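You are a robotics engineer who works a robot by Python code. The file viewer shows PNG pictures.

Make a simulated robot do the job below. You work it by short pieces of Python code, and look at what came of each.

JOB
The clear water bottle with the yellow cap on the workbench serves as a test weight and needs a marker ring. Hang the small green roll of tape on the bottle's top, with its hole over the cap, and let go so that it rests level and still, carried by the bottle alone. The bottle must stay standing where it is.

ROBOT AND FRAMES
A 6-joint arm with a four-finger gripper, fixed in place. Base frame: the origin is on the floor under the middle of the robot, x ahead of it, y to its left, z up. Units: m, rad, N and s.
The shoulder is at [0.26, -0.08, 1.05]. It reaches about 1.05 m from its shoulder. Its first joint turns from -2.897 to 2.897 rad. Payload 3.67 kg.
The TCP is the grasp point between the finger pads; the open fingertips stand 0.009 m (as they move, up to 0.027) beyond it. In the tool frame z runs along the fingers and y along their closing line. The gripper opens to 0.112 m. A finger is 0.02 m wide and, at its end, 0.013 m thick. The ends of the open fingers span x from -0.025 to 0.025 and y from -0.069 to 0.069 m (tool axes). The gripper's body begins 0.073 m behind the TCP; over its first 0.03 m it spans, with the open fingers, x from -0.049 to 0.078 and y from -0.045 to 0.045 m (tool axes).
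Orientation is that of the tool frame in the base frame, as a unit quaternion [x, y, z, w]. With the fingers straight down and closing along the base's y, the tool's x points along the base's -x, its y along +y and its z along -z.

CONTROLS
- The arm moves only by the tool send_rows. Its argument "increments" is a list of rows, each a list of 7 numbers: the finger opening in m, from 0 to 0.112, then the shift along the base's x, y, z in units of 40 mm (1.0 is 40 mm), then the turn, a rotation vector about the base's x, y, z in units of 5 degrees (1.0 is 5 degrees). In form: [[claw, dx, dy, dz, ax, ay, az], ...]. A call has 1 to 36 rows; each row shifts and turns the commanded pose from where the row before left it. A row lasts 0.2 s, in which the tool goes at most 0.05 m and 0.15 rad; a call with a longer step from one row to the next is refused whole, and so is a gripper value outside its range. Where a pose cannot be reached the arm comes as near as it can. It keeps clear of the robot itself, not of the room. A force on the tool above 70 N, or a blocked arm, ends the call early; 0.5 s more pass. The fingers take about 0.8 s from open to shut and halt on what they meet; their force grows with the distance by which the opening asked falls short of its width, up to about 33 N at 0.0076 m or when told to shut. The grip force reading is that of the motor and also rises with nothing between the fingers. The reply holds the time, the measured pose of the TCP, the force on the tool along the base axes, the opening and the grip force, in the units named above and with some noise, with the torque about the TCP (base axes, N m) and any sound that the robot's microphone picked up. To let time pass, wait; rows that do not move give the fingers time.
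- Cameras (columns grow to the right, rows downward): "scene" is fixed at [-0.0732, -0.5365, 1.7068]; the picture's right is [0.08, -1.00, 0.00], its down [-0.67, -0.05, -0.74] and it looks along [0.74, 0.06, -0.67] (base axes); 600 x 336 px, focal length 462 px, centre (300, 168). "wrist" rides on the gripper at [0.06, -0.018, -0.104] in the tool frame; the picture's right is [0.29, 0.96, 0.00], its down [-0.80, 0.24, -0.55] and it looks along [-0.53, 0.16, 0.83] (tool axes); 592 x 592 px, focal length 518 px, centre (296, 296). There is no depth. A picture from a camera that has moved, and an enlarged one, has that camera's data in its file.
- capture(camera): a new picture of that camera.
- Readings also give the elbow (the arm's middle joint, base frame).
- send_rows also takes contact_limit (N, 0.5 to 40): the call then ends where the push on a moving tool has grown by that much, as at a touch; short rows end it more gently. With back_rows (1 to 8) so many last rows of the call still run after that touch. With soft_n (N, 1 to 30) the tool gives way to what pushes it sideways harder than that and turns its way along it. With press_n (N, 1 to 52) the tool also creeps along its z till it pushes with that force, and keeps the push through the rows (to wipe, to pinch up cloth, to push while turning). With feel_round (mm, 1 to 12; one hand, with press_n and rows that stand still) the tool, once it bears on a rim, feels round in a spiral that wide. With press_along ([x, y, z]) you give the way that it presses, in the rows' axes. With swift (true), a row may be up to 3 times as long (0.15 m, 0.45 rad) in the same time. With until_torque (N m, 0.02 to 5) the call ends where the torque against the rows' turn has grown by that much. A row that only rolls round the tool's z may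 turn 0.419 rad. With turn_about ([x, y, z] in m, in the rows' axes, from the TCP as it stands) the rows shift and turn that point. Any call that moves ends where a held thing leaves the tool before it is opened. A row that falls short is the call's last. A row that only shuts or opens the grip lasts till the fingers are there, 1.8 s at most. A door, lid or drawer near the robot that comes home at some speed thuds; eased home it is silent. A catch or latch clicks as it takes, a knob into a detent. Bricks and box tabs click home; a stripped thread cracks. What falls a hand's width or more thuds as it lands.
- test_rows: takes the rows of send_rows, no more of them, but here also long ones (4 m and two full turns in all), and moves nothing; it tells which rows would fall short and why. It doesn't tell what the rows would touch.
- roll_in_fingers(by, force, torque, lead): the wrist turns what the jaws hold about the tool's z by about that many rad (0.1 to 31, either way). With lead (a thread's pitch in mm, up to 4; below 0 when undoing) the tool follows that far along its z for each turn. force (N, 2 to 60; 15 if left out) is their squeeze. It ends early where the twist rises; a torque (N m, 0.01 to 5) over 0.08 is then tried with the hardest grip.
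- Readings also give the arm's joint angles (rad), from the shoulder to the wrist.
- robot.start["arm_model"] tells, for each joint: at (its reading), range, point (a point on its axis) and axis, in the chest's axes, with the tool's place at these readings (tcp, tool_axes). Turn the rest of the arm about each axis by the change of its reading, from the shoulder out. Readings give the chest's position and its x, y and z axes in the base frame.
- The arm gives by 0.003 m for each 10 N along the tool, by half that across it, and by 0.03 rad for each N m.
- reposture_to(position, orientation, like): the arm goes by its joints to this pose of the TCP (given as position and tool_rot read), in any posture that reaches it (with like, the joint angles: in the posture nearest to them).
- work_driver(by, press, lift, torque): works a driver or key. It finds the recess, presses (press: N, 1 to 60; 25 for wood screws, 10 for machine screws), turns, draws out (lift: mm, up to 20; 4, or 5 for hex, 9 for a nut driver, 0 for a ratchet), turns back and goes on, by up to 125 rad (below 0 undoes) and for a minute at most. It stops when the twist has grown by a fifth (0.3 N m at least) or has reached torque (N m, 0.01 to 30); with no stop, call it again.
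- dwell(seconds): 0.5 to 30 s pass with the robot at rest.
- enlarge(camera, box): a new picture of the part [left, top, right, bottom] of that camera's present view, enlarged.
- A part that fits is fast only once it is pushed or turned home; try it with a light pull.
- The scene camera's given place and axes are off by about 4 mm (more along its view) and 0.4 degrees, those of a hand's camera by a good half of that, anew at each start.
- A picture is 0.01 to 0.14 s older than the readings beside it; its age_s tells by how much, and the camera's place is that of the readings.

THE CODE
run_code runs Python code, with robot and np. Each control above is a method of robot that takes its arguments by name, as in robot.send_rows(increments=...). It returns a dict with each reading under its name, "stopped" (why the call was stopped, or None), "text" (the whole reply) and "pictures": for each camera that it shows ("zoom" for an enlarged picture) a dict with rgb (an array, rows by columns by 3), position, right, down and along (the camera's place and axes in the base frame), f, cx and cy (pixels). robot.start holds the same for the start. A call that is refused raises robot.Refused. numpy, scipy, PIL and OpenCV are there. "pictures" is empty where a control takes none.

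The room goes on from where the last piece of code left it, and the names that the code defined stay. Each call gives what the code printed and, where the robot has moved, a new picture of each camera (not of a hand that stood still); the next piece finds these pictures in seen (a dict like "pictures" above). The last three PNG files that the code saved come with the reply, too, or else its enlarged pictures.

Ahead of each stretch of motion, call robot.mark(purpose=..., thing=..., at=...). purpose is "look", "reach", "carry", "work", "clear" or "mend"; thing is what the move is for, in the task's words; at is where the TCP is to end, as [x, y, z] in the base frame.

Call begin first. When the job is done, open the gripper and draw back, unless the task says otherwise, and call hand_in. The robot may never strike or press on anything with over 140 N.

Request:
begin()

```text
The code runs in /workdir/runs/start0.
time: 0.0
position: [0.4523, -0.1683, 1.2589]
tool_rot: [0.001, 1.0, 0.0, 0.0]
wrist_force: [0.4, -0.1, 0.2]
torque: [-0.01, 0.03, -0.03]
opening: 0.1118
gripper_force: 0.1
joint angles: [0.094, -0.52, 0.0, 2.044, 0.0, 1.618, -0.094]
elbow: [0.0846, -0.0622, 1.4388]
chest position: [0.2605, 0.0005, 1.0493]
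chest axes: [[1.0, 0.0, -0.001], [0.0, 1.0, 0.0005], [0.001, -0.0005, 1.0]]
at 0 s; pictures: scene, wrist
```

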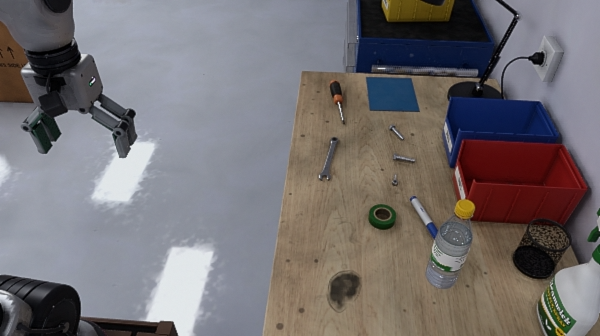

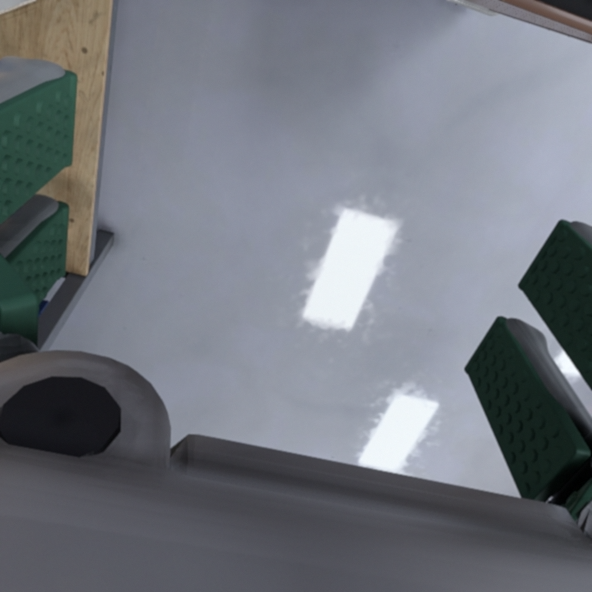

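```python
print(robot.start.keys())
print(robot.start['arm_model'])
for k,p in robot.start['pictures'].items():
    print(k,{a:b for a,b in p.items() if a!='rgb'})
r1=robot.enlarge(camera='scene',box=[355,190,411,246])
r2=robot.enlarge(camera='scene',box=[405,190,505,300])
r3=robot.enlarge(camera='scene',box=[250,40,600,336])
for r in (r1,r2,r3):
    print(r['text']); p=r['pictures']['zoom']; print(p['rgb'].shape,{a:b for a,b in p.items() if a!='rgb'})
```

```text
dict_keys(['stopped', 'text', 'time', 'position', 'tool_rot', 'wrist_force', 'torque', 'opening', 'gripper_force', 'joint angles', 'elbow', 'chest position', 'chest axes', 'pictures', 'arm_model'])
{'at': [0.0946, -0.52046, 0.0, 2.04343, -0.00035, 1.61827, -0.09442], 'range': [[-2.86234, 2.86234], [-1.46608, 2.05949], [0.0, 0.0], [0.03491, 2.56563], [-2.86234, 2.86234], [-2.00713, 2.00713], [-3.00197, 3.00197]], 'point': [[-0.0009, -0.0796, -0.1489], [-0.0011, -0.0795, 0.0011], [-0.0641, -0.0735, 0.1114], [-0.1767, -0.0627, 0.3887], [-0.059, -0.0738, 0.4345], [0.1887, -0.1666, 0.4471], [0.1888, -0.1667, 0.3771]], 'axis': [[0.001, -0.0005, -1.0], [0.0944, 0.9955, -0.0004], [0.0, 0.0, 0.0], [0.0944, 0.9955, -0.0004], [0.9943, -0.0943, 0.0488], [0.0944, 0.9955, -0.0007], [0.0014, -0.0008, -1.0]], 'slides': [False, False, False, False, False, False, False], 'tcp': [0.189, -0.1668, 0.2106], 'tool_axes': [[-1.0, 0.0001, -0.0014], [0.0001, 1.0, -0.0008], [0.0014, -0.0008, -1.0]]}
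scene {'position': array([-0.0732, -0.5365,  1.7068]), 'right': array([ 0.0768, -0.997 ,  0.    ]), 'down': array([-0.6712, -0.0517, -0.7394]), 'along': array([ 0.7373,  0.0568, -0.6732]), 'f': 461.6, 'cx': 300.0, 'cy': 168.0, 'age_s': 0.092}
wrist {'position': array([ 0.3918, -0.1866,  1.3619]), 'right': array([-2.889e-01,  9.573e-01, -2.000e-04]), 'down': array([0.7976, 0.2408, 0.5531]), 'along': array([ 0.5296,  0.1596, -0.8331]), 'f': 517.9, 'cx': 296.0, 'cy': 296.0, 'age_s': 0.046}
6.00 times; it has an f, cx and cy of its own
(336, 600, 3) {'position': array([-0.0732, -0.5365,  1.7068]), 'right': array([ 0.0768, -0.997 ,  0.    ]), 'down': array([-0.6712, -0.0517, -0.7394]), 'along': array([ 0.7373,  0.0568, -0.6732]), 'f': 2769.5, 'cx': -198.0, 'cy': -132.0, 'age_s': 0.092}
3.05 times; it has an f, cx and cy of its own
(336, 600, 3) {'position': array([-0.0732, -0.5365,  1.7068]), 'right': array([ 0.0768, -0.997 ,  0.    ]), 'down': array([-0.6712, -0.0517, -0.7394]), 'along': array([ 0.7373,  0.0568, -0.6732]), 'f': 1409.9, 'cx': -173.5, 'cy': -67.2, 'age_s': 0.092}
1.14 times; it has an f, cx and cy of its own
(336, 600, 3) {'position': array([-0.0732, -0.5365,  1.7068]), 'right': array([ 0.0768, -0.997 ,  0.    ]), 'down': array([-0.6712, -0.0517, -0.7394]), 'along': array([ 0.7373,  0.0568, -0.6732]), 'f': 524.0, 'cx': 259.5, 'cy': 145.3, 'age_s': 0.092}
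at 0 s; pictures: 002_zoom.png, 003_zoom.png, 004_zoom.png
```

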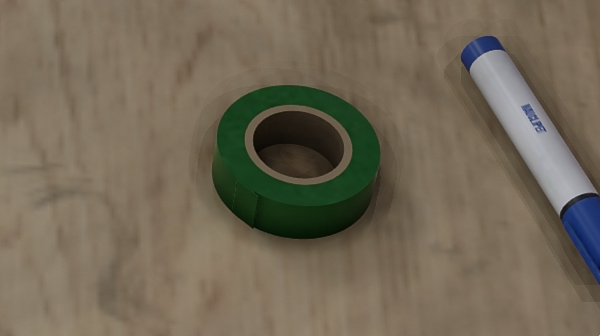

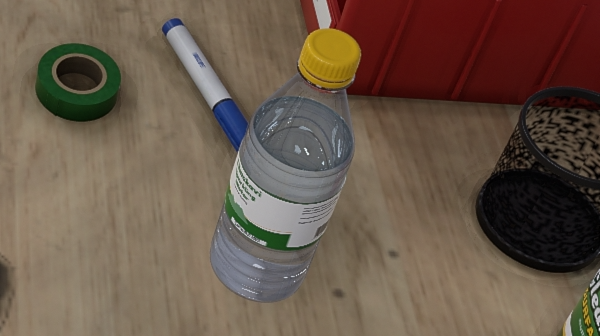

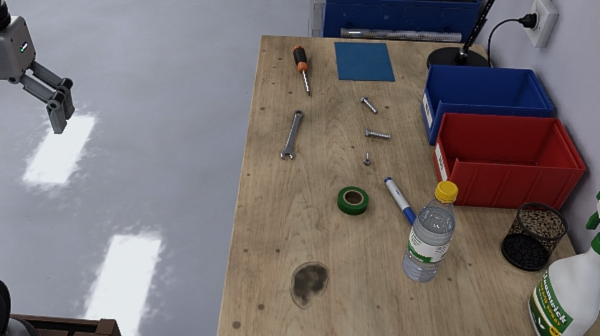

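```python
from PIL import Image
def ray(p,u,v):
    d=np.array(p['along'])+np.array(p['right'])*(u-p['cx'])/p['f']+np.array(p['down'])*(v-p['cy'])/p['f']
    return np.array(p['position']),d/np.linalg.norm(d)
def onz(p,u,v,z):
    o,d=ray(p,u,v); return o+d*(z-o[2])/d[2]
def proj(p,X):
    X=np.asarray(X)-p['position']
    z=X@p['along']
    return np.stack([p['cx']+p['f']*(X@p['right'])/z,p['cy']+p['f']*(X@p['down'])/z],-1)
def tri(rays):
    A=np.zeros((3,3));b=np.zeros(3)
    for o,d in rays:
        M=np.eye(3)-np.outer(d,d);A+=M;b+=M@o
    X=np.linalg.solve(A,b)
    return X,[np.linalg.norm(np.cross(X-o,d)) for o,d in rays]
zt=r1['pictures']['zoom']; zb=r2['pictures']['zoom']
za=robot.enlarge(camera='scene',box=[275,50,345,106])['pictures']['zoom']
zw=robot.enlarge(camera='wrist',box=[40,210,140,310])['pictures']['zoom']
zc=robot.enlarge(camera='scene',box=[430,190,490,246])['pictures']['zoom']
for p in (za,zw,zc): print(p['f'],p['cx'],p['cy'],p['rgb'].shape)
```

```text
2769.5 240.0 708.0 (336, 600, 3)
3066.2 1515.5 509.1 (592, 592, 3)
2769.5 -660.0 -132.0 (336, 600, 3)
at 0 s; pictures: 005_zoom.png, 006_zoom.png, 007_zoom.png
```

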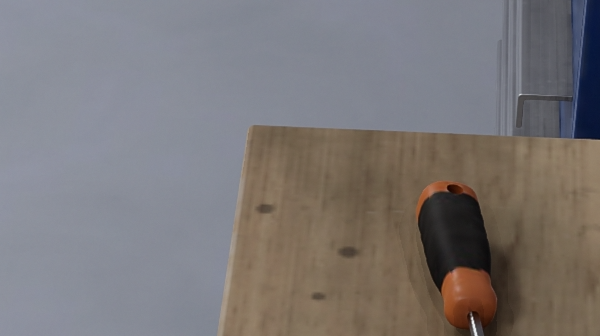

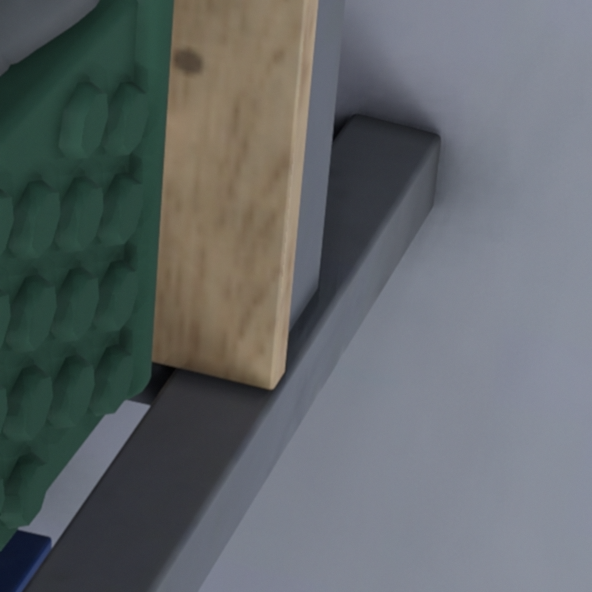

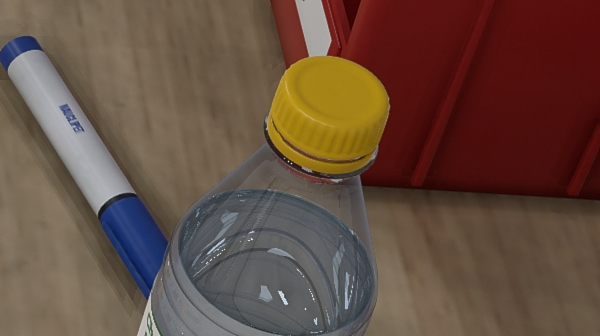

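```python
X,e=tri([ray(za,251,125),ray(zw,272,389)]);print(X,e)
zT=X[2]
for z in (zT-0.02,zT,zT+0.02):
    print('z',z)
    zz=z+0.018
    c=onz(zt,298.5,145,zz); a=onz(zt,217,140,zz); b=onz(zt,380,150,zz)
    print(' tape',c,np.linalg.norm(a-b), np.linalg.norm(onz(zt,253,142,zz)-onz(zt,344,148,zz)))
    print(' bottle base',onz(zb,262,262,z))
    base=onz(zb,260,265,z)
    o,d=ray(zc,335,88)
    t=((base-o)[:2]@d[:2])/(d[:2]@d[:2]); print(' cap',o+t*d, 'cap dia',116/zc['f']*t*(d@zc['along']))
```

```text
[ 0.59498966 -0.36538631  1.21610559] [np.float64(0.14581986468463515), np.float64(0.145819864684635)]
z 1.1961055906291342
 tape [ 0.37780717 -0.62031824  1.21410559] 0.03851890043588344 0.021498227211184256
 bottle base [ 0.29165945 -0.69543138  1.19610559]
 cap [ 0.29074227 -0.69275113  1.33244364] cap dia 0.021423090146814764
z 1.2161055906291343
 tape [ 0.35949938 -0.6169158   1.23410559] 0.03695529834488061 0.0206255472374603
 bottle base [ 0.27737069 -0.68920725  1.21610559]
 cap [ 0.27648943 -0.68663197  1.34710432] cap dia 0.02058411130726935
z 1.2361055906291343
 tape [ 0.3411916  -0.61351335  1.25410559] 0.03539169625387777 0.019752867263736457
 bottle base [ 0.26308194 -0.68298312  1.23610559]
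 cap [ 0.2622366  -0.68051281  1.361765  ] cap dia 0.019745132467723945
at 0 s; pictures: none, as the robot has not moved
```

```python
from scipy.spatial.transform import Rotation as Rot
def Ryaw(deg): return Rot.from_euler('z',deg,degrees=True)*Rot.from_quat([0,1,0,0])
last=robot.start
def rows_path(p0,R0,pts,R1,op0,op1,n,ease=True):
    # smooth path through control points (Bezier), eased in time
    from math import comb
    P=[np.array(p0,float)]+[np.array(p,float) for p in pts]; k=len(P)-1
    tt=np.linspace(0,1,400)
    C=sum(comb(k,i)*((1-tt)**(k-i)*tt**i)[:,None]*P[i] for i in range(k+1))
    L=np.r_[0,np.cumsum(np.linalg.norm(np.diff(C,axis=0),axis=1))]
    w=np.ones(n)
    if ease and n>=4:
        w=np.minimum(1,np.minimum((np.arange(n)+0.8)/2.5,(n-np.arange(n)-0.2)/2.5))
    s=np.r_[0,np.cumsum(w)]/w.sum()
    Q=np.stack([np.interp(s*L[-1],L,C[:,j]) for j in range(3)],1) if L[-1]>1e-9 else np.tile(P[0],(n+1,1))
    rv=(R1*R0.inv()).as_rotvec()
    return [[float(op1)]+list((Q[i+1]-Q[i])/0.04)+list(rv*(s[i+1]-s[i])/np.radians(5)) for i in range(n)]
def show(r): print(r['text'])
RT=Ryaw(-70)
tgt=[0.615,-0.615,1.13]
rows=rows_path(last['position'],Rot.from_quat(last['tool_rot']),[[0.56,-0.45,1.26],tgt],RT,0.112,0.09,14)
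print(np.round(rows,2))
print(robot.test_rows(increments=rows)['text'])
```

```text
[[ 0.09  0.12 -0.31 -0.    0.    0.   -0.37]
 [ 0.09  0.27 -0.7  -0.01  0.    0.   -0.83]
 [ 0.09  0.37 -0.97 -0.05  0.    0.   -1.16]
 [ 0.09  0.36 -0.97 -0.08  0.    0.   -1.16]
 [ 0.09  0.36 -0.96 -0.13  0.    0.   -1.16]
 [ 0.09  0.36 -0.96 -0.17  0.    0.   -1.16]
 [ 0.09  0.35 -0.95 -0.22  0.    0.   -1.16]
 [ 0.09  0.34 -0.94 -0.27  0.    0.   -1.16]
 [ 0.09  0.33 -0.93 -0.33  0.    0.   -1.16]
 [ 0.09  0.32 -0.91 -0.39  0.    0.   -1.16]
 [ 0.09  0.31 -0.88 -0.45  0.    0.   -1.16]
 [ 0.09  0.29 -0.85 -0.52  0.    0.   -1.16]
 [ 0.09  0.2  -0.59 -0.41  0.    0.   -0.83]
 [ 0.09  0.09 -0.25 -0.2   0.    0.   -0.37]]
every row is in reach
at 0 s; pictures: scene, wrist
```

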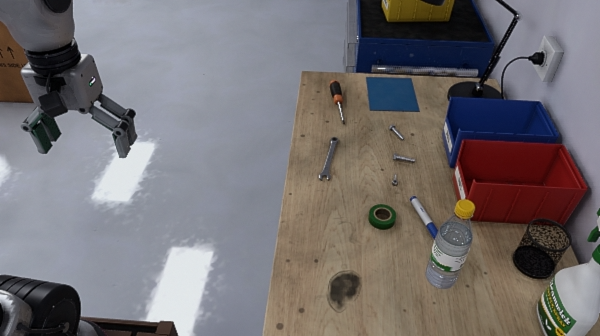

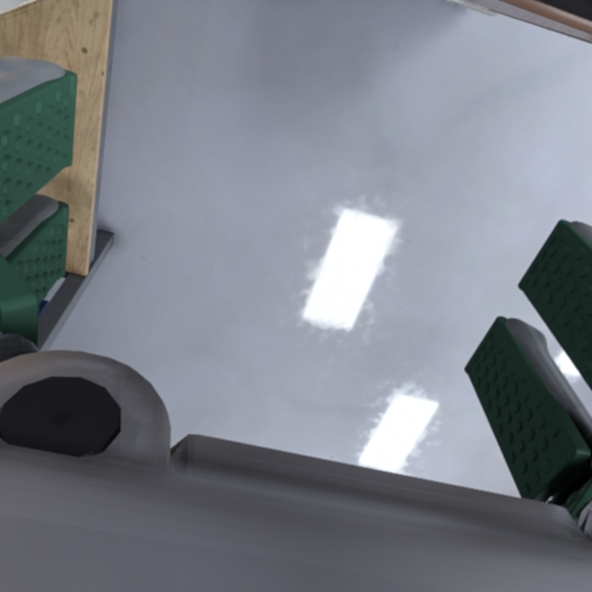

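```python
robot.mark(purpose='reach',thing='small green roll of tape',at=tgt)
last=robot.send_rows(increments=rows);show(last)
A=last
```

```text
time: 3.5
position: [0.6154, -0.6149, 1.128]
tool_rot: [0.572, 0.82, -0.001, -0.001]
wrist_force: [0.0, -0.4, 0.1]
torque: [-0.03, 0.01, 0.0]
opening: 0.09
gripper_force: 0.1
joint angles: [0.874, 0.559, 0.0, 1.175, 0.0, 1.407, 0.344]
elbow: [0.4265, -0.279, 1.3877]
joints allow a turn about the tool's z of: [2.618, -3.316]
chest position: [0.2611, -0.001, 1.0497]
chest axes: [[1.0, -0.0001, -0.0014], [0.0001, 1.0, 0.0017], [0.0014, -0.0017, 1.0]]
at 3 s; pictures: scene, wrist
```

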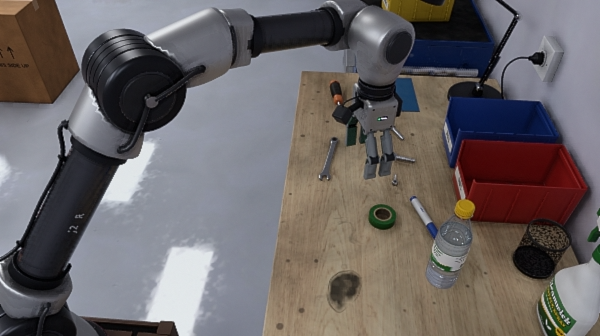

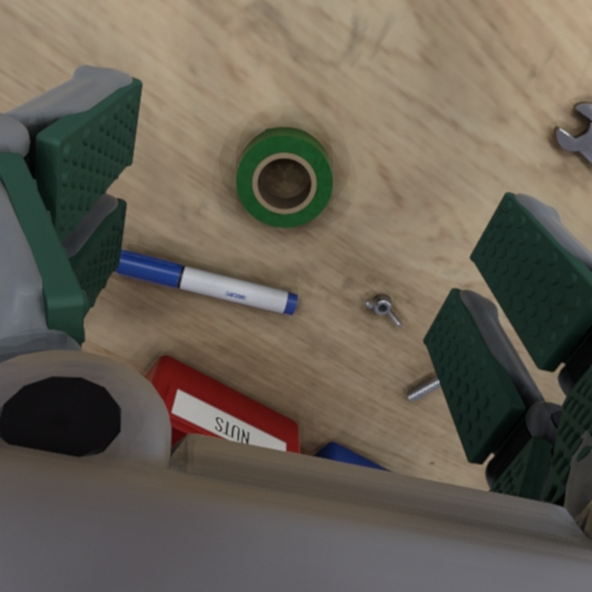

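```python
wA=robot.enlarge(camera='wrist',box=[225,115,345,235])['pictures']['zoom']
print({a:b for a,b in wA.items() if a!='rgb'})
X,e=tri([ray(zt,298.5,145),ray(seen['wrist'],284.5,183.5)]);print(X,e)
import cv2
def save(p,name,k=1):
    im=Image.fromarray(np.asarray(p['rgb'] if isinstance(p,dict) else p).astype(np.uint8))
    if k!=1: im=im.resize((im.width*k,im.height*k),Image.BICUBIC)
    im.save(name)
print(wA['rgb'].dtype)
for (u,v) in [(296,160),(296,200),(296,240),(296,330),(296,500),(100,300)]: print(wA['rgb'][v,u])
```

```text
{'position': array([ 0.5798, -0.5646,  1.2316]), 'right': array([ 7.999e-01,  6.002e-01, -7.000e-04]), 'down': array([ 0.4997, -0.6654,  0.5545]), 'along': array([ 0.3323, -0.4439, -0.8322]), 'f': 2555.1, 'cx': 350.3, 'cy': 892.9, 'age_s': 0.023}
[ 0.64806027 -0.669163    0.91797284] [np.float64(0.00157471913797422), np.float64(0.0015747191379741224)]
uint8
[32 82 40]
[133 118  94]
[74 62 45]
[106  89  67]
[32 79 39]
[32 79 38]
at 3 s; pictures: 012_zoom.png
```

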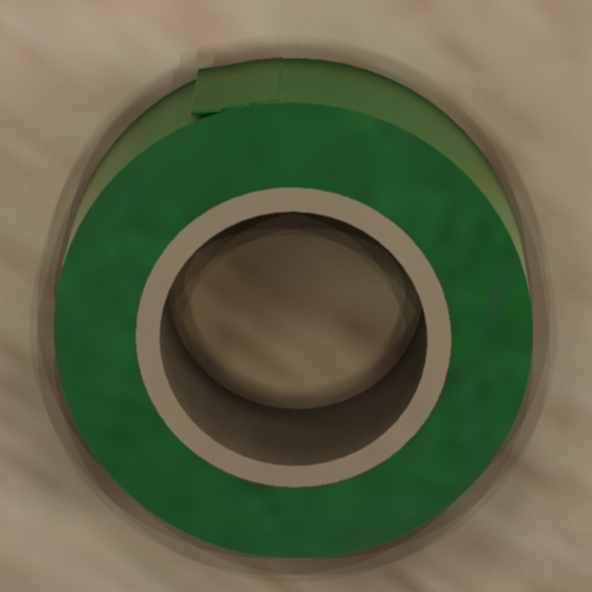

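```python
from scipy.ndimage import map_coordinates, gaussian_filter
from scipy.optimize import least_squares
def circ(c,r,th,n=None):
    if n is None: e1,e2=np.array([1.,0,0]),np.array([0,1.,0])
    else:
        n=np.array(n)/np.linalg.norm(n); e1=np.array([1.,0,0])-n*n[0]; e1/=np.linalg.norm(e1); e2=np.cross(n,e1)
    return np.asarray(c)+r*(np.cos(th)[:,None]*e1+np.sin(th)[:,None]*e2)
def edges(p,c,r,th,w=8,n=None,sig=1.0,minG=2):
    im=gaussian_filter(p['rgb'].astype(float),(sig,sig,0))
    q=proj(p,circ(c,r,th,n)); q2=proj(p,circ(c,r,th+1e-3,n)); t=q2-q; t/=np.linalg.norm(t,axis=1)[:,None]
    N=np.stack([t[:,1],-t[:,0]],1); s=np.arange(-w,w+.01,0.25); out=[]
    H,W=im.shape[:2]
    for a,b in zip(q,N):
        xy=a+s[:,None]*b
        if xy.min()<1 or xy[:,0].max()>W-2 or xy[:,1].max()>H-2: continue
        pr=np.stack([map_coordinates(im[...,k],[xy[:,1]-.5,xy[:,0]-.5],order=1) for k in range(3)],1)
        g=np.linalg.norm(np.gradient(gaussian_filter(pr,(2,0)),0.25,axis=0),axis=1); i=g.argmax()
        if 0<i<len(s)-1 and g[i]>minG: out.append(xy[i])
    return np.array(out)
def backplane(p,uv,c,n=(0,0,1)):
    n=np.array(n,float)
    d=p['along']+np.outer((uv[:,0]-p['cx'])/p['f'],p['right'])+np.outer((uv[:,1]-p['cy'])/p['f'],p['down'])
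    t=((np.asarray(c)-p['position'])@n)/(d@n); return p['position']+d*t[:,None]
def fit2d(P):
    c0=P[:,:2].mean(0); 
    f=lambda x:(np.linalg.norm(P[:,:2]-x[:2],axis=1)-x[2])*1000
    s=least_squares(f,np.r_[c0,np.linalg.norm(P[:,:2]-c0,axis=1).mean()],loss='cauchy',f_scale=0.1,x_scale=1e-3)
    return s.x,np.median(abs(s.fun))
TH=np.linspace(0,2*np.pi,120,endpoint=False)
def fitcirc(p,c,r,th=TH,w=10):
    c=np.array(c,float)
    for ww in (w,max(3,w/2)):
        E=edges(p,c,r,th,ww); x,res=fit2d(backplane(p,E,c)); c[:2]=x[:2]; r=x[2]
    return c,r,res,E
z=0.918
for nm,p,uv in (('wrist',wA,(294,337)),('scene',zt,(298.5,145))):
    c=onz(p,*uv,z)
    for r in (0.0307,0.0202,0.0171):
        cc,rr,res,E=fitcirc(p,c,r,w=8 if nm=='wrist' else 4); print(nm,np.round(cc,4),round(2*rr,5),round(res,3),len(E))
# thickness
for p,uv,c in ((wA,(298,408),onz(wA,294,337,z)),(zt,(296,238),onz(zt,298.5,145,z))):
    for h in (0.016,0.018,0.019,0.02,0.022):
        print(h,np.linalg.norm((onz(p,*uv,z-h)-c)[:2])*2)
```

```text
wrist [ 0.648 -0.668  0.918] 0.06164 0.022 120
wrist [ 0.648 -0.668  0.918] 0.0406 0.012 120
wrist [ 0.648 -0.668  0.918] 0.03443 0.013 120
scene [ 0.6492 -0.6707  0.918 ] 0.06179 0.05 120
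scene [ 0.6492 -0.6707  0.918 ] 0.04075 0.022 120
scene [ 0.6492 -0.6707  0.918 ] 0.03443 0.037 120
0.016 0.03304927512270451
0.018 0.034741382504208156
0.019 0.035587526010846714
0.02 0.0364337238324404
0.022 0.03812626795426919
0.016 0.06525535949643008
0.018 0.0618160109632828
0.019 0.06009853484477601
0.02 0.058382696633055536
0.022 0.05495654744625444
at 3 s; pictures: none, as the robot has not moved
```

```python
def totool(r,p):
    R=Rot.from_quat(r['tool_rot']).inv(); q=dict(p)
    q['position']=R.apply(np.array(p['position'])-r['position'])
    for k in ('right','down','along'): q[k]=R.apply(p[k])
    return q
w0=totool(robot.start,robot.start['pictures']['wrist']); w1=totool(A,A['pictures']['wrist'])
print(w0['position'],w1['position'],w0['along'],w1['along'])
for w,op,Rr,Ll in ((w0,0.1118,[(560,220),(518,286),(499,317),(464,369)],[(76,73),(72,165),(68,204),(66,274)]),(w1,0.09,[(507,192),(470,258),(452,289),(423,340)],[(142,82),(133,163),(126,201),(118,266)])):
    print(op)
    print(np.round(backplane(w,np.array(Rr,float),[0,op/2,0],(0,1,0)),4))
    print(np.round(backplane(w,np.array(Ll,float),[0,-op/2,0],(0,1,0)),4))
zb2=robot.enlarge(camera='scene',box=[415,238,471,294])['pictures']['zoom']
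zc2=robot.enlarge(camera='scene',box=[436,186,492,242])['pictures']['zoom']
save(zb2,'b.png',2); save(zc2,'c.png',2)
```

```text
Traceback (most recent call last):
  File "code8", line 6, in <module>
    w0=totool(robot.start,robot.start['pictures']['wrist']); w1=totool(A,A['pictures']['wrist'])
                                                                         ~~~~~~~~~~~~~^^^^^^^^^
KeyError: 'wrist'
at 3 s; pictures: none, as the robot has not moved
```

```python
wAfull=seen['wrist']
w1=totool(A,wAfull)
print(w0['position'],w1['position'],w0['along'],w1['along'])
for w,op,Rr,Ll in ((w0,0.1118,[(560,220),(518,286),(499,317),(464,369)],[(76,73),(72,165),(68,204),(66,274)]),(w1,0.09,[(507,192),(470,258),(452,289),(423,340)],[(142,82),(133,163),(126,201),(118,266)])):
    print(op)
    print(np.round(backplane(w,np.array(Rr,float),[0,op/2,0],(0,1,0)),4))
    print(np.round(backplane(w,np.array(Ll,float),[0,-op/2,0],(0,1,0)),4))
zb2=robot.enlarge(camera='scene',box=[415,238,471,294])['pictures']['zoom']
zc2=robot.enlarge(camera='scene',box=[436,186,492,242])['pictures']['zoom']
save(zb2,'b.png',2); save(zc2,'c.png',2)
```

```text
[ 0.06046328 -0.01842096 -0.103     ] [ 0.05955125 -0.01632639 -0.10352539] [-0.52927974  0.16065888  0.8331    ] [-0.5317628   0.16086538  0.83149143]
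0.1118
[[ 0.0284  0.0559  0.0079]
 [ 0.0094  0.0559  0.0078]
 [-0.0005  0.0559  0.0075]
 [-0.0201  0.0559  0.0081]]
[[ 0.0273 -0.0559  0.0117]
 [ 0.0064 -0.0559  0.013 ]
 [-0.0032 -0.0559  0.012 ]
 [-0.0248 -0.0559  0.0139]]
0.09
[[ 0.0285  0.045   0.0113]
 [ 0.0099  0.045   0.0114]
 [-0.0002  0.045   0.0117]
 [-0.0185  0.045   0.012 ]]
[[ 0.0224 -0.045   0.0335]
 [ 0.0002 -0.045   0.0351]
 [-0.0102 -0.045   0.0323]
 [-0.0324 -0.045   0.0325]]
at 3 s; pictures: b.png, c.png
```

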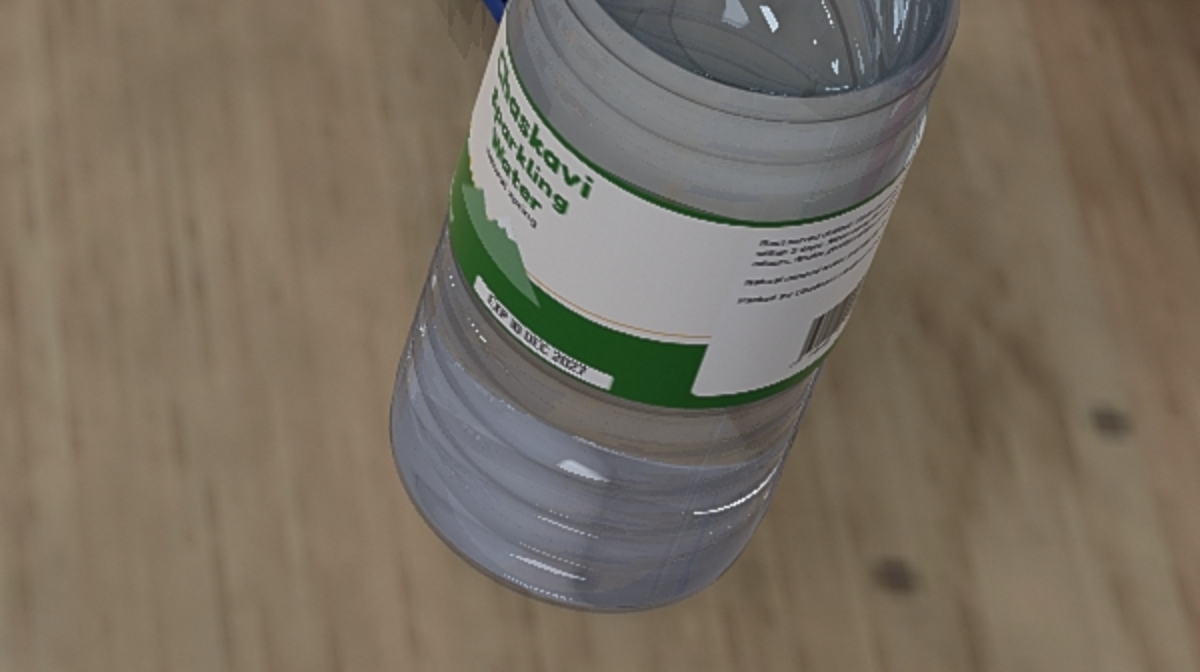

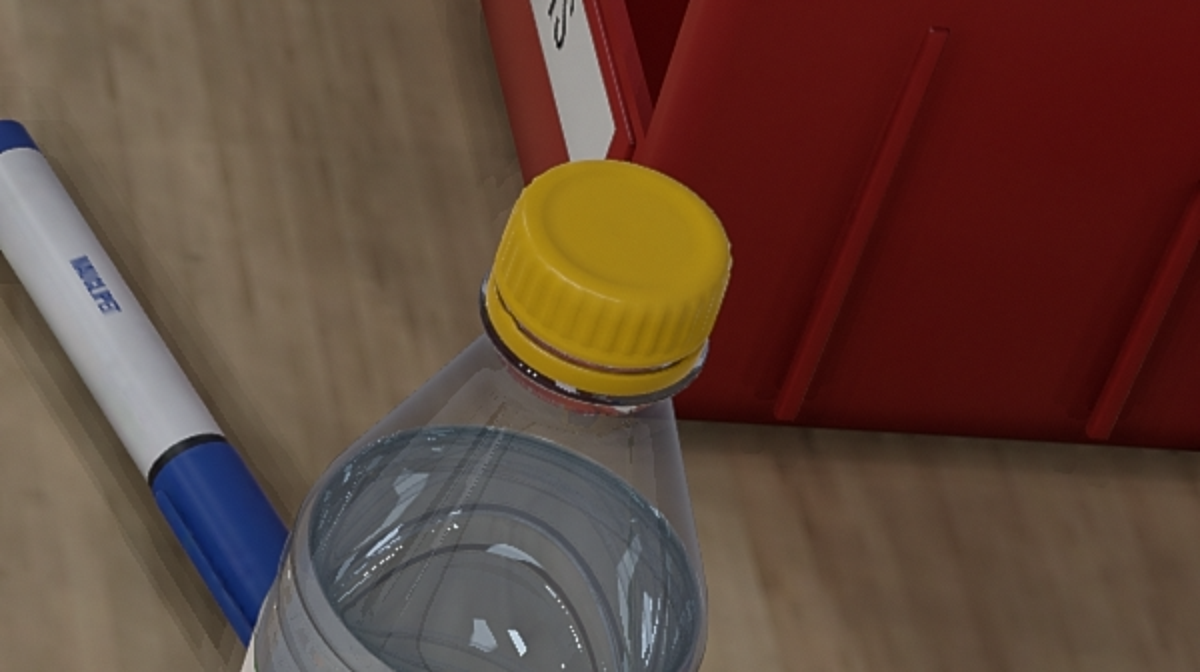

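```python
for i in range(5):
    r=robot.capture(camera='wrist'); p=r['pictures']['wrist']; print(p['position'],p['along'],r.get('position'),r.get('tool_rot'))
print(r.keys())
fl=robot.enlarge(camera='wrist',box=[10,60,230,280])['pictures']['zoom']
fr=robot.enlarge(camera='wrist',box=[372,160,592,380])['pictures']['zoom']
save(fl,'fl.png',2);save(fr,'fr.png',2)
# bottle overlay
im=np.array(Image.fromarray(zb['rgb']).resize((1200,672),Image.BICUBIC))
def draw(im,p,c,r,k=2,col=(255,0,0),n=None):
    for q in proj(p,circ(c,r,TH,n))*k: cv2.circle(im,(int(q[0]),int(q[1])),1,col,-1)
Eb=np.array([(391,420),(400,470),(440,530),(500,580),(560,604),(620,611),(680,602),(725,570),(762,515)])/2
for z in (0.901,0.904,0.908): print(z,fit2d(backplane(zb2,Eb,[0,0,z])))
Ec=np.array([(521,200),(545,173),(580,161),(620,160),(660,169),(700,196),(722,225),(731,255)])/2
for z in (1.10,1.11,1.12): print(z,fit2d(backplane(zc2,Ec,[0,0,z])),onz(zc2,311,114,z))
```

```text
[ 0.5798 -0.5646  1.2316] [ 0.3323 -0.4439 -0.8322] None None
[ 0.5798 -0.5646  1.2316] [ 0.3323 -0.4439 -0.8322] None None
[ 0.5798 -0.5646  1.2316] [ 0.3323 -0.4439 -0.8322] None None
[ 0.5798 -0.5646  1.2316] [ 0.3323 -0.4439 -0.8322] None None
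[ 0.5798 -0.5646  1.2316] [ 0.3323 -0.4439 -0.8322] None None
dict_keys(['stopped', 'text', 'taken', 'pictures'])
0.901 (array([ 0.50216549, -0.78414818,  0.03129365]), np.float64(0.041672591510055756))
0.904 (array([ 0.50002352, -0.78322621,  0.03117713]), np.float64(0.041656630743545225))
0.908 (array([ 0.49716756, -0.78199691,  0.03102176]), np.float64(0.04163449570827524))
1.1 (array([ 0.51496339, -0.78983281,  0.0152988 ]), np.float64(0.13231004931693863)) [ 0.51588806 -0.78961617  1.1       ]
1.11 (array([ 0.50526966, -0.78565849,  0.01504592]), np.float64(0.13000067541543442)) [ 0.50617995 -0.78544484  1.11      ]
1.12 (array([ 0.49558005, -0.78158462,  0.01470083]), np.float64(0.12359450295550395)) [ 0.49647184 -0.78127352  1.12      ]
at 3 s; pictures: fl.png, fr.png
```

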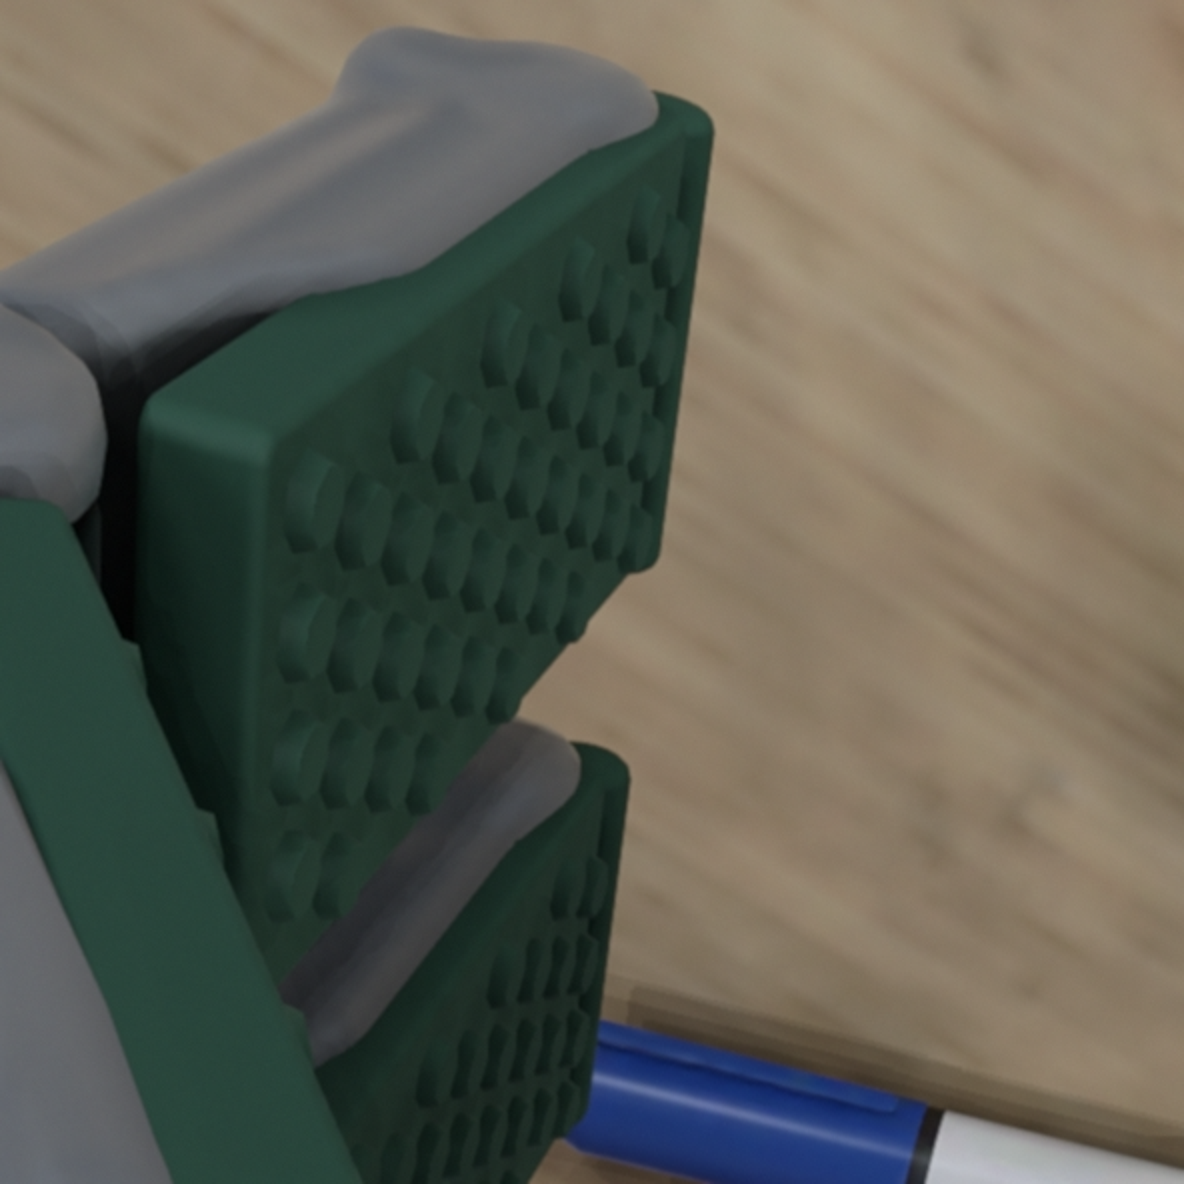

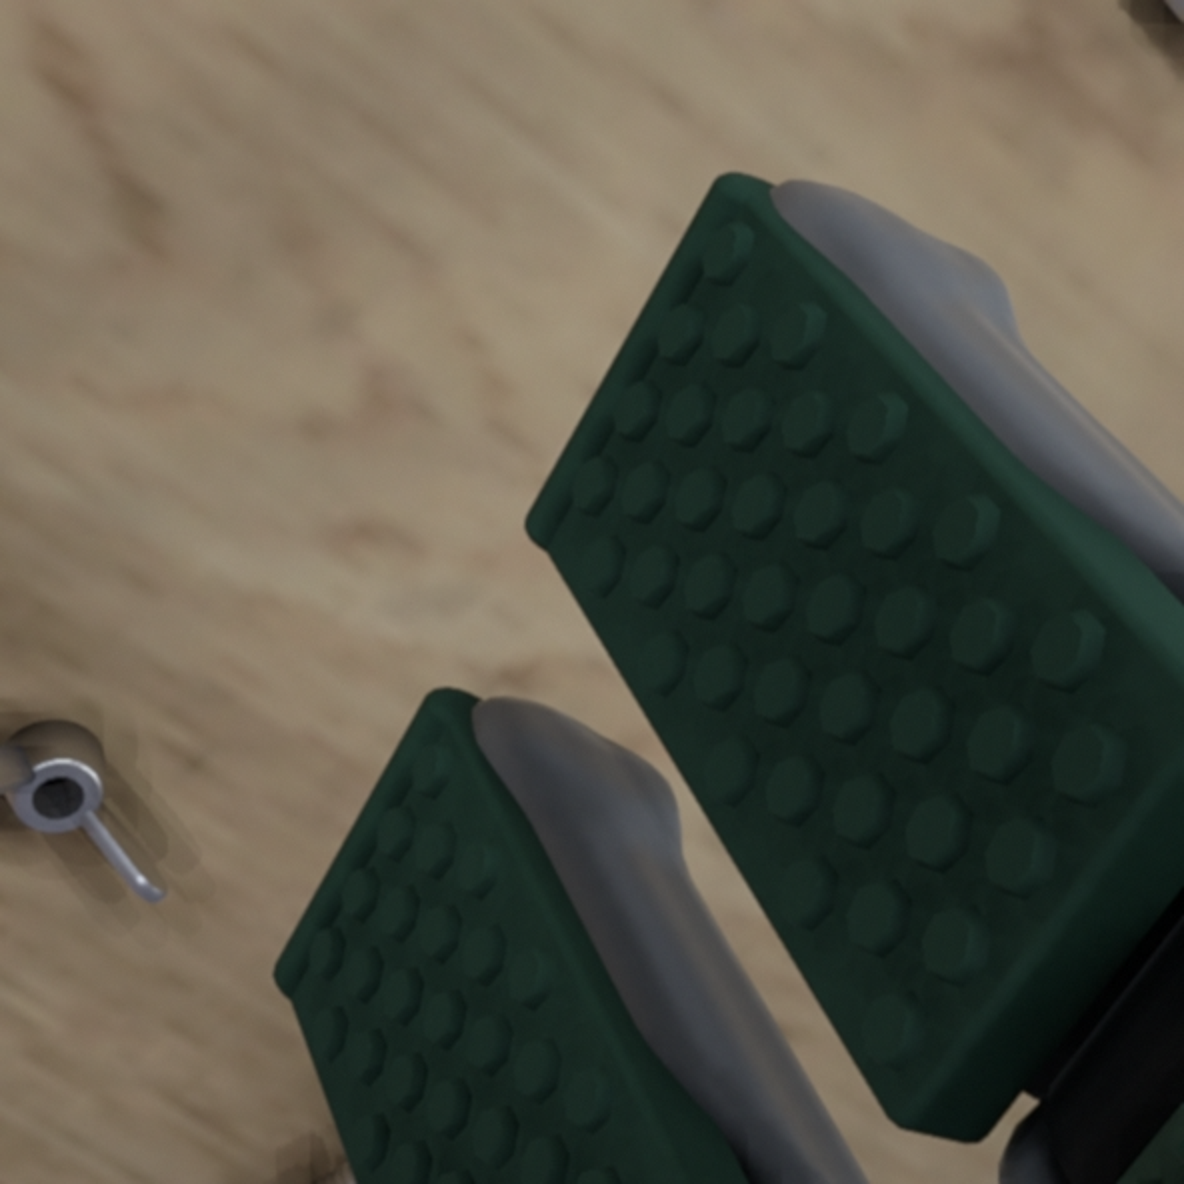

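```python
CAMT=np.array([0.06,-0.018,-0.104])
def unz(p,uv,k=2): # zoom px -> full px
    uv=np.array(uv,float)/k
    return np.stack([296+(uv[:,0]-p['cx'])*517.9/p['f'],296+(uv[:,1]-p['cy'])*517.9/p['f']],1)
L1=unz(fl,[(714,122),(659,566),(630,772),(586,1120)]); R1=unz(fr,[(720,174),(524,528),(434,689),(273,978)])
L0=np.array([(76.5,73),(72,165),(68.5,204),(66,274)],float); R0=np.array([(560,220),(518,286),(499,317),(464,369)],float)
nom=dict(w0); nom['position']=CAMT.copy()
print(nom['right'],nom['down'],nom['along'],w1['right'],w1['down'])
def cam(x):
    q=dict(nom); q['position']=CAMT+x[:3]; R=Rot.from_rotvec(x[3:6])
    for k in ('right','down','along'): q[k]=R.apply(nom[k])
    return q
def res(x):
    q=cam(x); a,b,z1,dy=x[6:10]; xs=np.array([a,b,-b,-a]); out=[]
    for op,z,L,Rr,wt in ((0.1118,0.0085,L0,R0,1.0),(0.09,z1,L1,R1,1.5)):
        for s,U in ((-1,L),(1,Rr)):
            P=np.stack([xs,np.full(4,s*(op/2+dy)),np.full(4,z)],1); out.append(((proj(q,P)-U)*wt).ravel())
    out.append(x[:3]/0.003); out.append(x[3:6]/0.005); out.append([dy/0.001])
    return np.concatenate(out)
s=least_squares(res,[0,0,0,0,0,0,0.024,0.005,0.016,0],x_scale=1e-3); print(np.round(s.x,4),np.round(s.fun,1))
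```

```text
[2.90814020e-01 9.56720286e-01 2.00000000e-04] [-0.79711681  0.24239472 -0.5531    ] [-0.52927974  0.16065888  0.8331    ] [ 0.28701702  0.95796578 -0.00182567] [-0.79675902  0.23760549 -0.55555935]
[-0.0036 -0.0012  0.002  -0.0018 -0.0007  0.0038  0.0243  0.005   0.017
 -0.0009] [ 0.7  1.5 -0.3 -0.2  0.7  1.1 -1.   0.2  0.2 -1.  -0.4 -0.1 -0.8 -0.7
  0.5  0.3  0.  -0.7 -0.6  0.1  0.3 -1.   0.1 -0.8  0.4 -0.1 -0.2  0.5
 -0.3  1.1  0.4  0.1 -1.2 -0.4  0.7 -0.4 -0.1  0.8 -0.9]
at 3 s; pictures: none, as the robot has not moved
```

```python
cal=s.x[:6].copy()
# nominal camera axes in the tool frame
al=np.array([-0.53,0.16,0.83]);
Mn=np.stack([(nom['right']+w1['right'])/2,(nom['down']+w1['down'])/2,(nom['along']+w1['along'])/2],1)
U,_,Vt=np.linalg.svd(Mn); Mn=U@Vt
def toolpose(p):
    M=np.stack([p['right'],p['down'],p['along']],1); R=Rot.from_matrix(M@Mn.T)
    return p['position']-R.apply(CAMT),R
def fix(p):
    t,R=toolpose(p); q=dict(p); q['position']=t+R.apply(CAMT+cal[:3])
    M=R.as_matrix()@Rot.from_rotvec(cal[3:]).as_matrix()@Mn
    q['right'],q['down'],q['along']=M.T; return q
print(toolpose(wA)[0],toolpose(wA)[1].as_quat())
wAc=fix(wA)
for z in (0.914,0.916,0.918):
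    c,rr,res_,E=fitcirc(wAc,onz(wAc,294,337,z),0.0202); print(c,2*rr)
tape=fitcirc(wAc,onz(wAc,294,337,0.917),0.0202)[0]
cmd=np.array(tgt)
t2=np.array([tape[0],tape[1],0.968])
rows=rows_path(cmd,RT,[[t2[0],t2[1],1.05],t2],RT,0.09,0.085,7)
print(np.round(rows,2))
robot.mark(purpose='reach',thing='small green roll of tape',at=[float(tape[0]),float(tape[1]),0.927])
B=last=robot.send_rows(increments=rows);show(last);cmd=t2.copy();print(cmd)
```

```text
[ 0.61720125 -0.6148779   1.12761308] [ 5.72939818e-01  8.19597089e-01 -7.46763372e-04 -1.37384690e-04]
[ 0.64880475 -0.67284594  0.914     ] 0.040889177300929225
[ 0.64836888 -0.67218293  0.916     ] 0.04062795603553613
[ 0.64793276 -0.67152199  0.918     ] 0.04036906942371649
[[ 0.08  0.09 -0.15 -0.22  0.    0.    0.  ]
 [ 0.08  0.19 -0.32 -0.51  0.    0.    0.  ]
 [ 0.08  0.23 -0.39 -0.76  0.    0.    0.  ]
 [ 0.08  0.18 -0.3  -0.81  0.    0.    0.  ]
 [ 0.08  0.11 -0.19 -0.85  0.    0.    0.  ]
 [ 0.08  0.04 -0.06 -0.63  0.    0.    0.  ]
 [ 0.08  0.   -0.01 -0.28  0.    0.    0.  ]]
time: 6.0
position: [0.6471, -0.6726, 0.9666]
tool_rot: [0.573, 0.82, 0.0, -0.002]
wrist_force: [0.0, -0.5, -0.3]
torque: [-0.04, 0.02, 0.01]
opening: 0.0846
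gripper_force: 0.1
joint angles: [0.894, 0.82, 0.0, 1.131, -0.002, 1.189, 0.325]
elbow: [0.4718, -0.3448, 1.3097]
joints allow a turn about the tool's z of: [2.618, -3.316]
chest position: [0.2612, -0.0012, 1.0496]
chest axes: [[1.0, 0.0, -0.0015], [0.0, 1.0, 0.0019], [0.0015, -0.0019, 1.0]]
[ 0.6481518  -0.67185198  0.968     ]
at 6 s; pictures: scene, wrist
```

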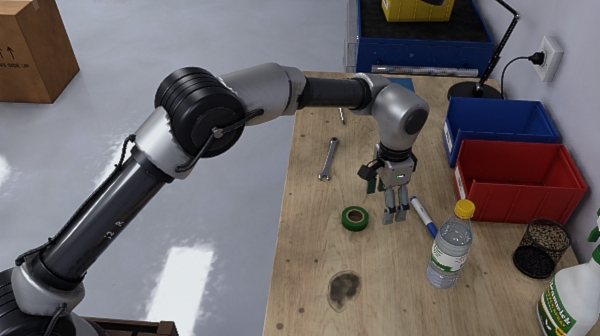

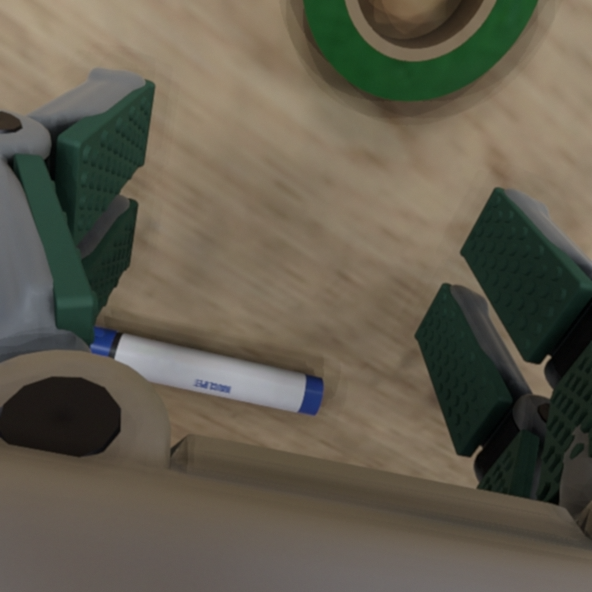

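```python
wB=seen['wrist']; sB=seen['scene']
z1=robot.enlarge(camera='scene',box=[327,190,383,246])['pictures']['zoom']
c1=fitcirc(z1,onz(z1,*(proj(z1,onz(sB,354.5,215,0.918))),0.918),0.0202,w=8)
print('scene',c1[:3])
wBc=fix(wB); print(toolpose(wB)[0])
def arc_fit(p,c,r,z,w=10):
    c=np.array([c[0],c[1],z])
    for ww in (w,4):
        E=edges(p,c,r,TH,ww); P=backplane(p,E,c)
        s=least_squares(lambda x:(np.linalg.norm(P[:,:2]-x,axis=1)-r)*1000,c[:2],loss='cauchy',f_scale=0.1,x_scale=1e-3); c[:2]=s.x
    return c,np.median(abs(s.fun)),len(E),fit2d(P)
for r in (0.0307,0.02025): print(arc_fit(wBc,c1[0]+[-0.001,-0.001,0],r,0.917))
d=robot.dwell(seconds=1.0); print(d['text'])
z2=robot.enlarge(camera='scene',box=[327,190,383,246])['pictures']['zoom']
print('scene again',fitcirc(z2,c1[0],0.0202,w=8)[:3])
zc3=robot.enlarge(camera='scene',box=[436,186,492,242])['pictures']['zoom']
print('cap diff',np.abs(zc3['rgb'].astype(float)-zc2['rgb'])[60:220,220:380].mean())
```

```text
scene (array([ 0.63877683, -0.60799831,  0.918     ]), np.float64(0.020385953664752442), np.float64(0.030491400402737553))
[ 0.64687978 -0.67148107  0.9671586 ]
(array([ 0.63806137, -0.60977986,  0.917     ]), np.float64(0.023550160563620345), 52, (array([ 0.63806835, -0.6097882 ,  0.03069123]), np.float64(0.02462373664251921)))
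(array([ 0.63811636, -0.60981925,  0.917     ]), np.float64(0.002885150549388274), 48, (array([ 0.6381148 , -0.60981722,  0.02025209]), np.float64(0.0034374834862651443)))
time: 7.0
position: [0.6472, -0.6727, 0.9664]
tool_rot: [0.573, 0.82, 0.0, -0.002]
wrist_force: [0.1, -0.7, 0.3]
mean force: [-0.01, 0.36, -0.07]
torque: [-0.01, -0.04, 0.0]
opening: 0.0846
gripper_force: 0.1
joint angles: [0.894, 0.822, 0.0, 1.131, 0.0, 1.19, 0.325]
elbow: [0.4757, -0.3421, 1.3102]
chest position: [0.2612, -0.0013, 1.0496]
chest axes: [[1.0, 0.0, -0.0015], [0.0, 1.0, 0.002], [0.0015, -0.002, 1.0]]
scene again (array([ 0.63878277, -0.6080054 ,  0.918     ]), np.float64(0.020397232682862185), np.float64(0.03275642571439613))
cap diff 3.0123177083333332
at 7 s; pictures: scene, wrist, 024_zoom.png, 026_zoom.png, 027_zoom.png
```

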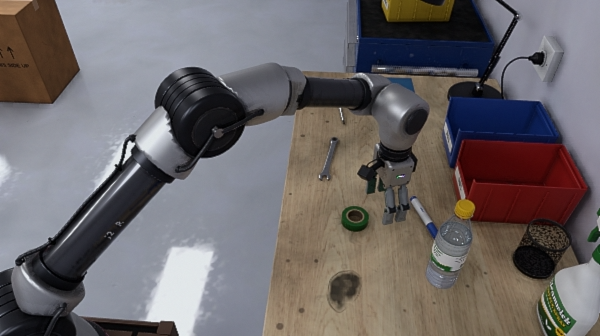

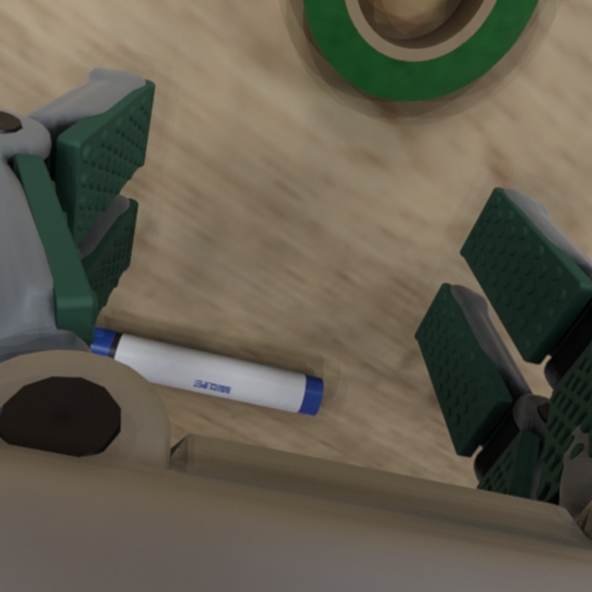

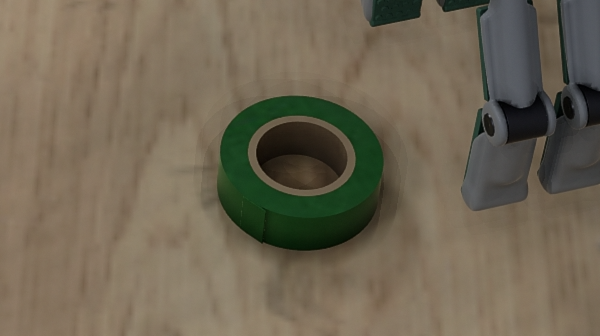

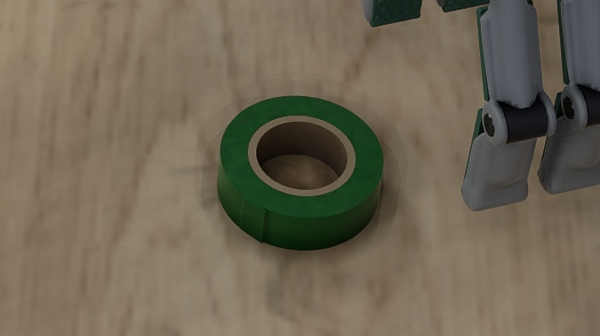

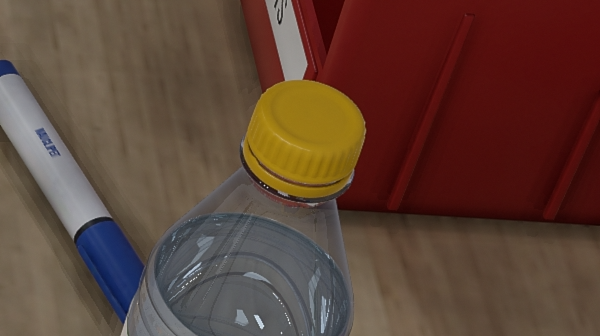

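```python
tape=np.array([0.6381,-0.6098,0.917])
t3=np.array([tape[0]+0.0005,tape[1],0.9275])
rows=rows_path(cmd,RT,[[t3[0],t3[1],0.968],[t3[0],t3[1],0.965],t3],RT,0.085,0.085,7)
print(np.round(rows,2))
robot.mark(purpose='reach',thing='small green roll of tape',at=[float(v) for v in t3])
C=last=robot.send_rows(increments=rows);show(last);cmd=t3.copy()
```

```text
[[ 0.08 -0.02  0.14 -0.    0.    0.    0.  ]
 [ 0.08 -0.05  0.32 -0.    0.    0.    0.  ]
 [ 0.08 -0.07  0.45 -0.02  0.    0.    0.  ]
 [ 0.08 -0.07  0.43 -0.12  0.    0.    0.  ]
 [ 0.08 -0.03  0.19 -0.39  0.    0.    0.  ]
 [ 0.08 -0.    0.01 -0.33  0.    0.    0.  ]
 [ 0.08 -0.    0.   -0.15  0.    0.    0.  ]]
time: 8.9
position: [0.6363, -0.6091, 0.9285]
tool_rot: [0.572, 0.82, 0.0, -0.001]
wrist_force: [-0.4, -0.2, 0.0]
torque: [0.0, -0.01, 0.01]
opening: 0.0846
gripper_force: 0.0
joint angles: [0.846, 0.716, 0.0, 1.445, 0.0, 0.981, 0.374]
elbow: [0.4647, -0.3102, 1.3419]
joints allow a turn about the tool's z of: [2.618, -3.316]
chest position: [0.2612, -0.0011, 1.0496]
chest axes: [[1.0, 0.0001, -0.0015], [-0.0001, 1.0, 0.0018], [0.0015, -0.0018, 1.0]]
at 9 s; pictures: scene, wrist
```

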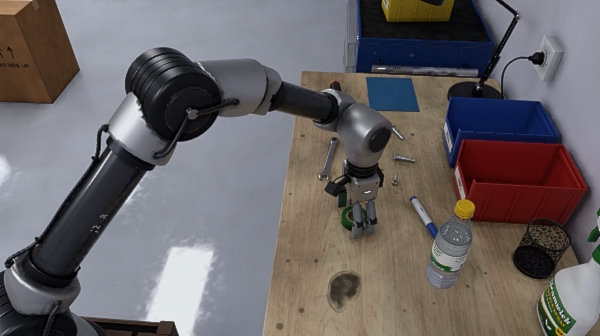

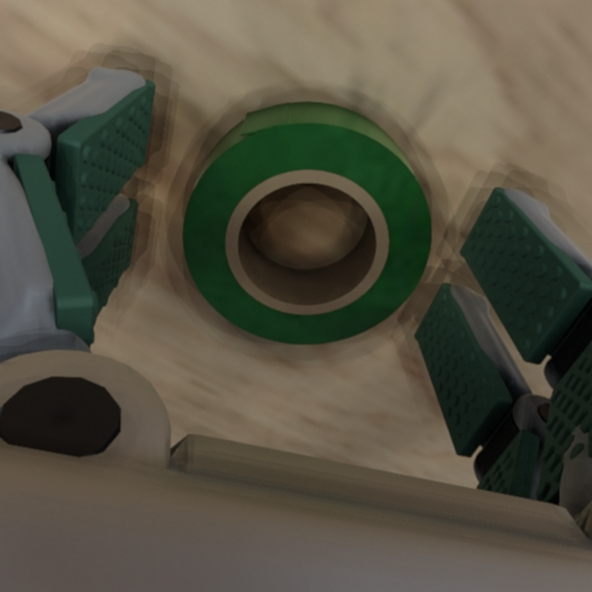

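```python
def intool(p):
    q=dict(p); q['position']=CAMT+cal[:3]; M=Rot.from_rotvec(cal[3:]).as_matrix()@Mn
    q['right'],q['down'],q['along']=M.T; return q
RO,RC,RI,TK=0.0307,0.02025,0.01717,0.018
def fit_tape(q,c,n=(0,0,1),ws=(10,5,3),radii=(RO,RC,RI),tilt=True):
    x=np.r_[c,n[0]/n[2],n[1]/n[2]]
    for w in ws:
        nn=np.r_[x[3:5],1]
        Es=[edges(q,x[:3],r,TH,w,n=nn) for r in radii]
        def f(x):
            nn=np.r_[x[3:5],1]
            o=[(np.linalg.norm(backplane(q,E,x[:3],nn)-x[:3],axis=1)-r)*1000 for E,r in zip(Es,radii) if len(E)]
            if not tilt: o.append((x[3:5]-np.array(n[:2])/n[2])*1e4)
            return np.concatenate(o)
        s=least_squares(f,x,loss='cauchy',f_scale=0.08,x_scale=[1e-3]*3+[1e-2]*2); x=s.x
    return x,np.median(abs(s.fun))
wC=seen['wrist']; print(toolpose(wC)[0])
zC=robot.enlarge(camera='wrist',box=[170,85,445,360])['pictures']['zoom']
q=intool(zC); q0=intool(wC)
c0=backplane(q0,np.array([[307,239.]]),[0,0,0.011])[0]; print(c0)
print(fit_tape(q,c0))
```

```text
[ 0.63590511 -0.6066975   0.92743653]
[0.00092927 0.00039028 0.011     ]
(array([ 0.00276109, -0.00024348,  0.00811224,  0.05073067,  0.0202395 ]), np.float64(0.13697718189857078))
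at 9 s; pictures: 031_zoom.png
```

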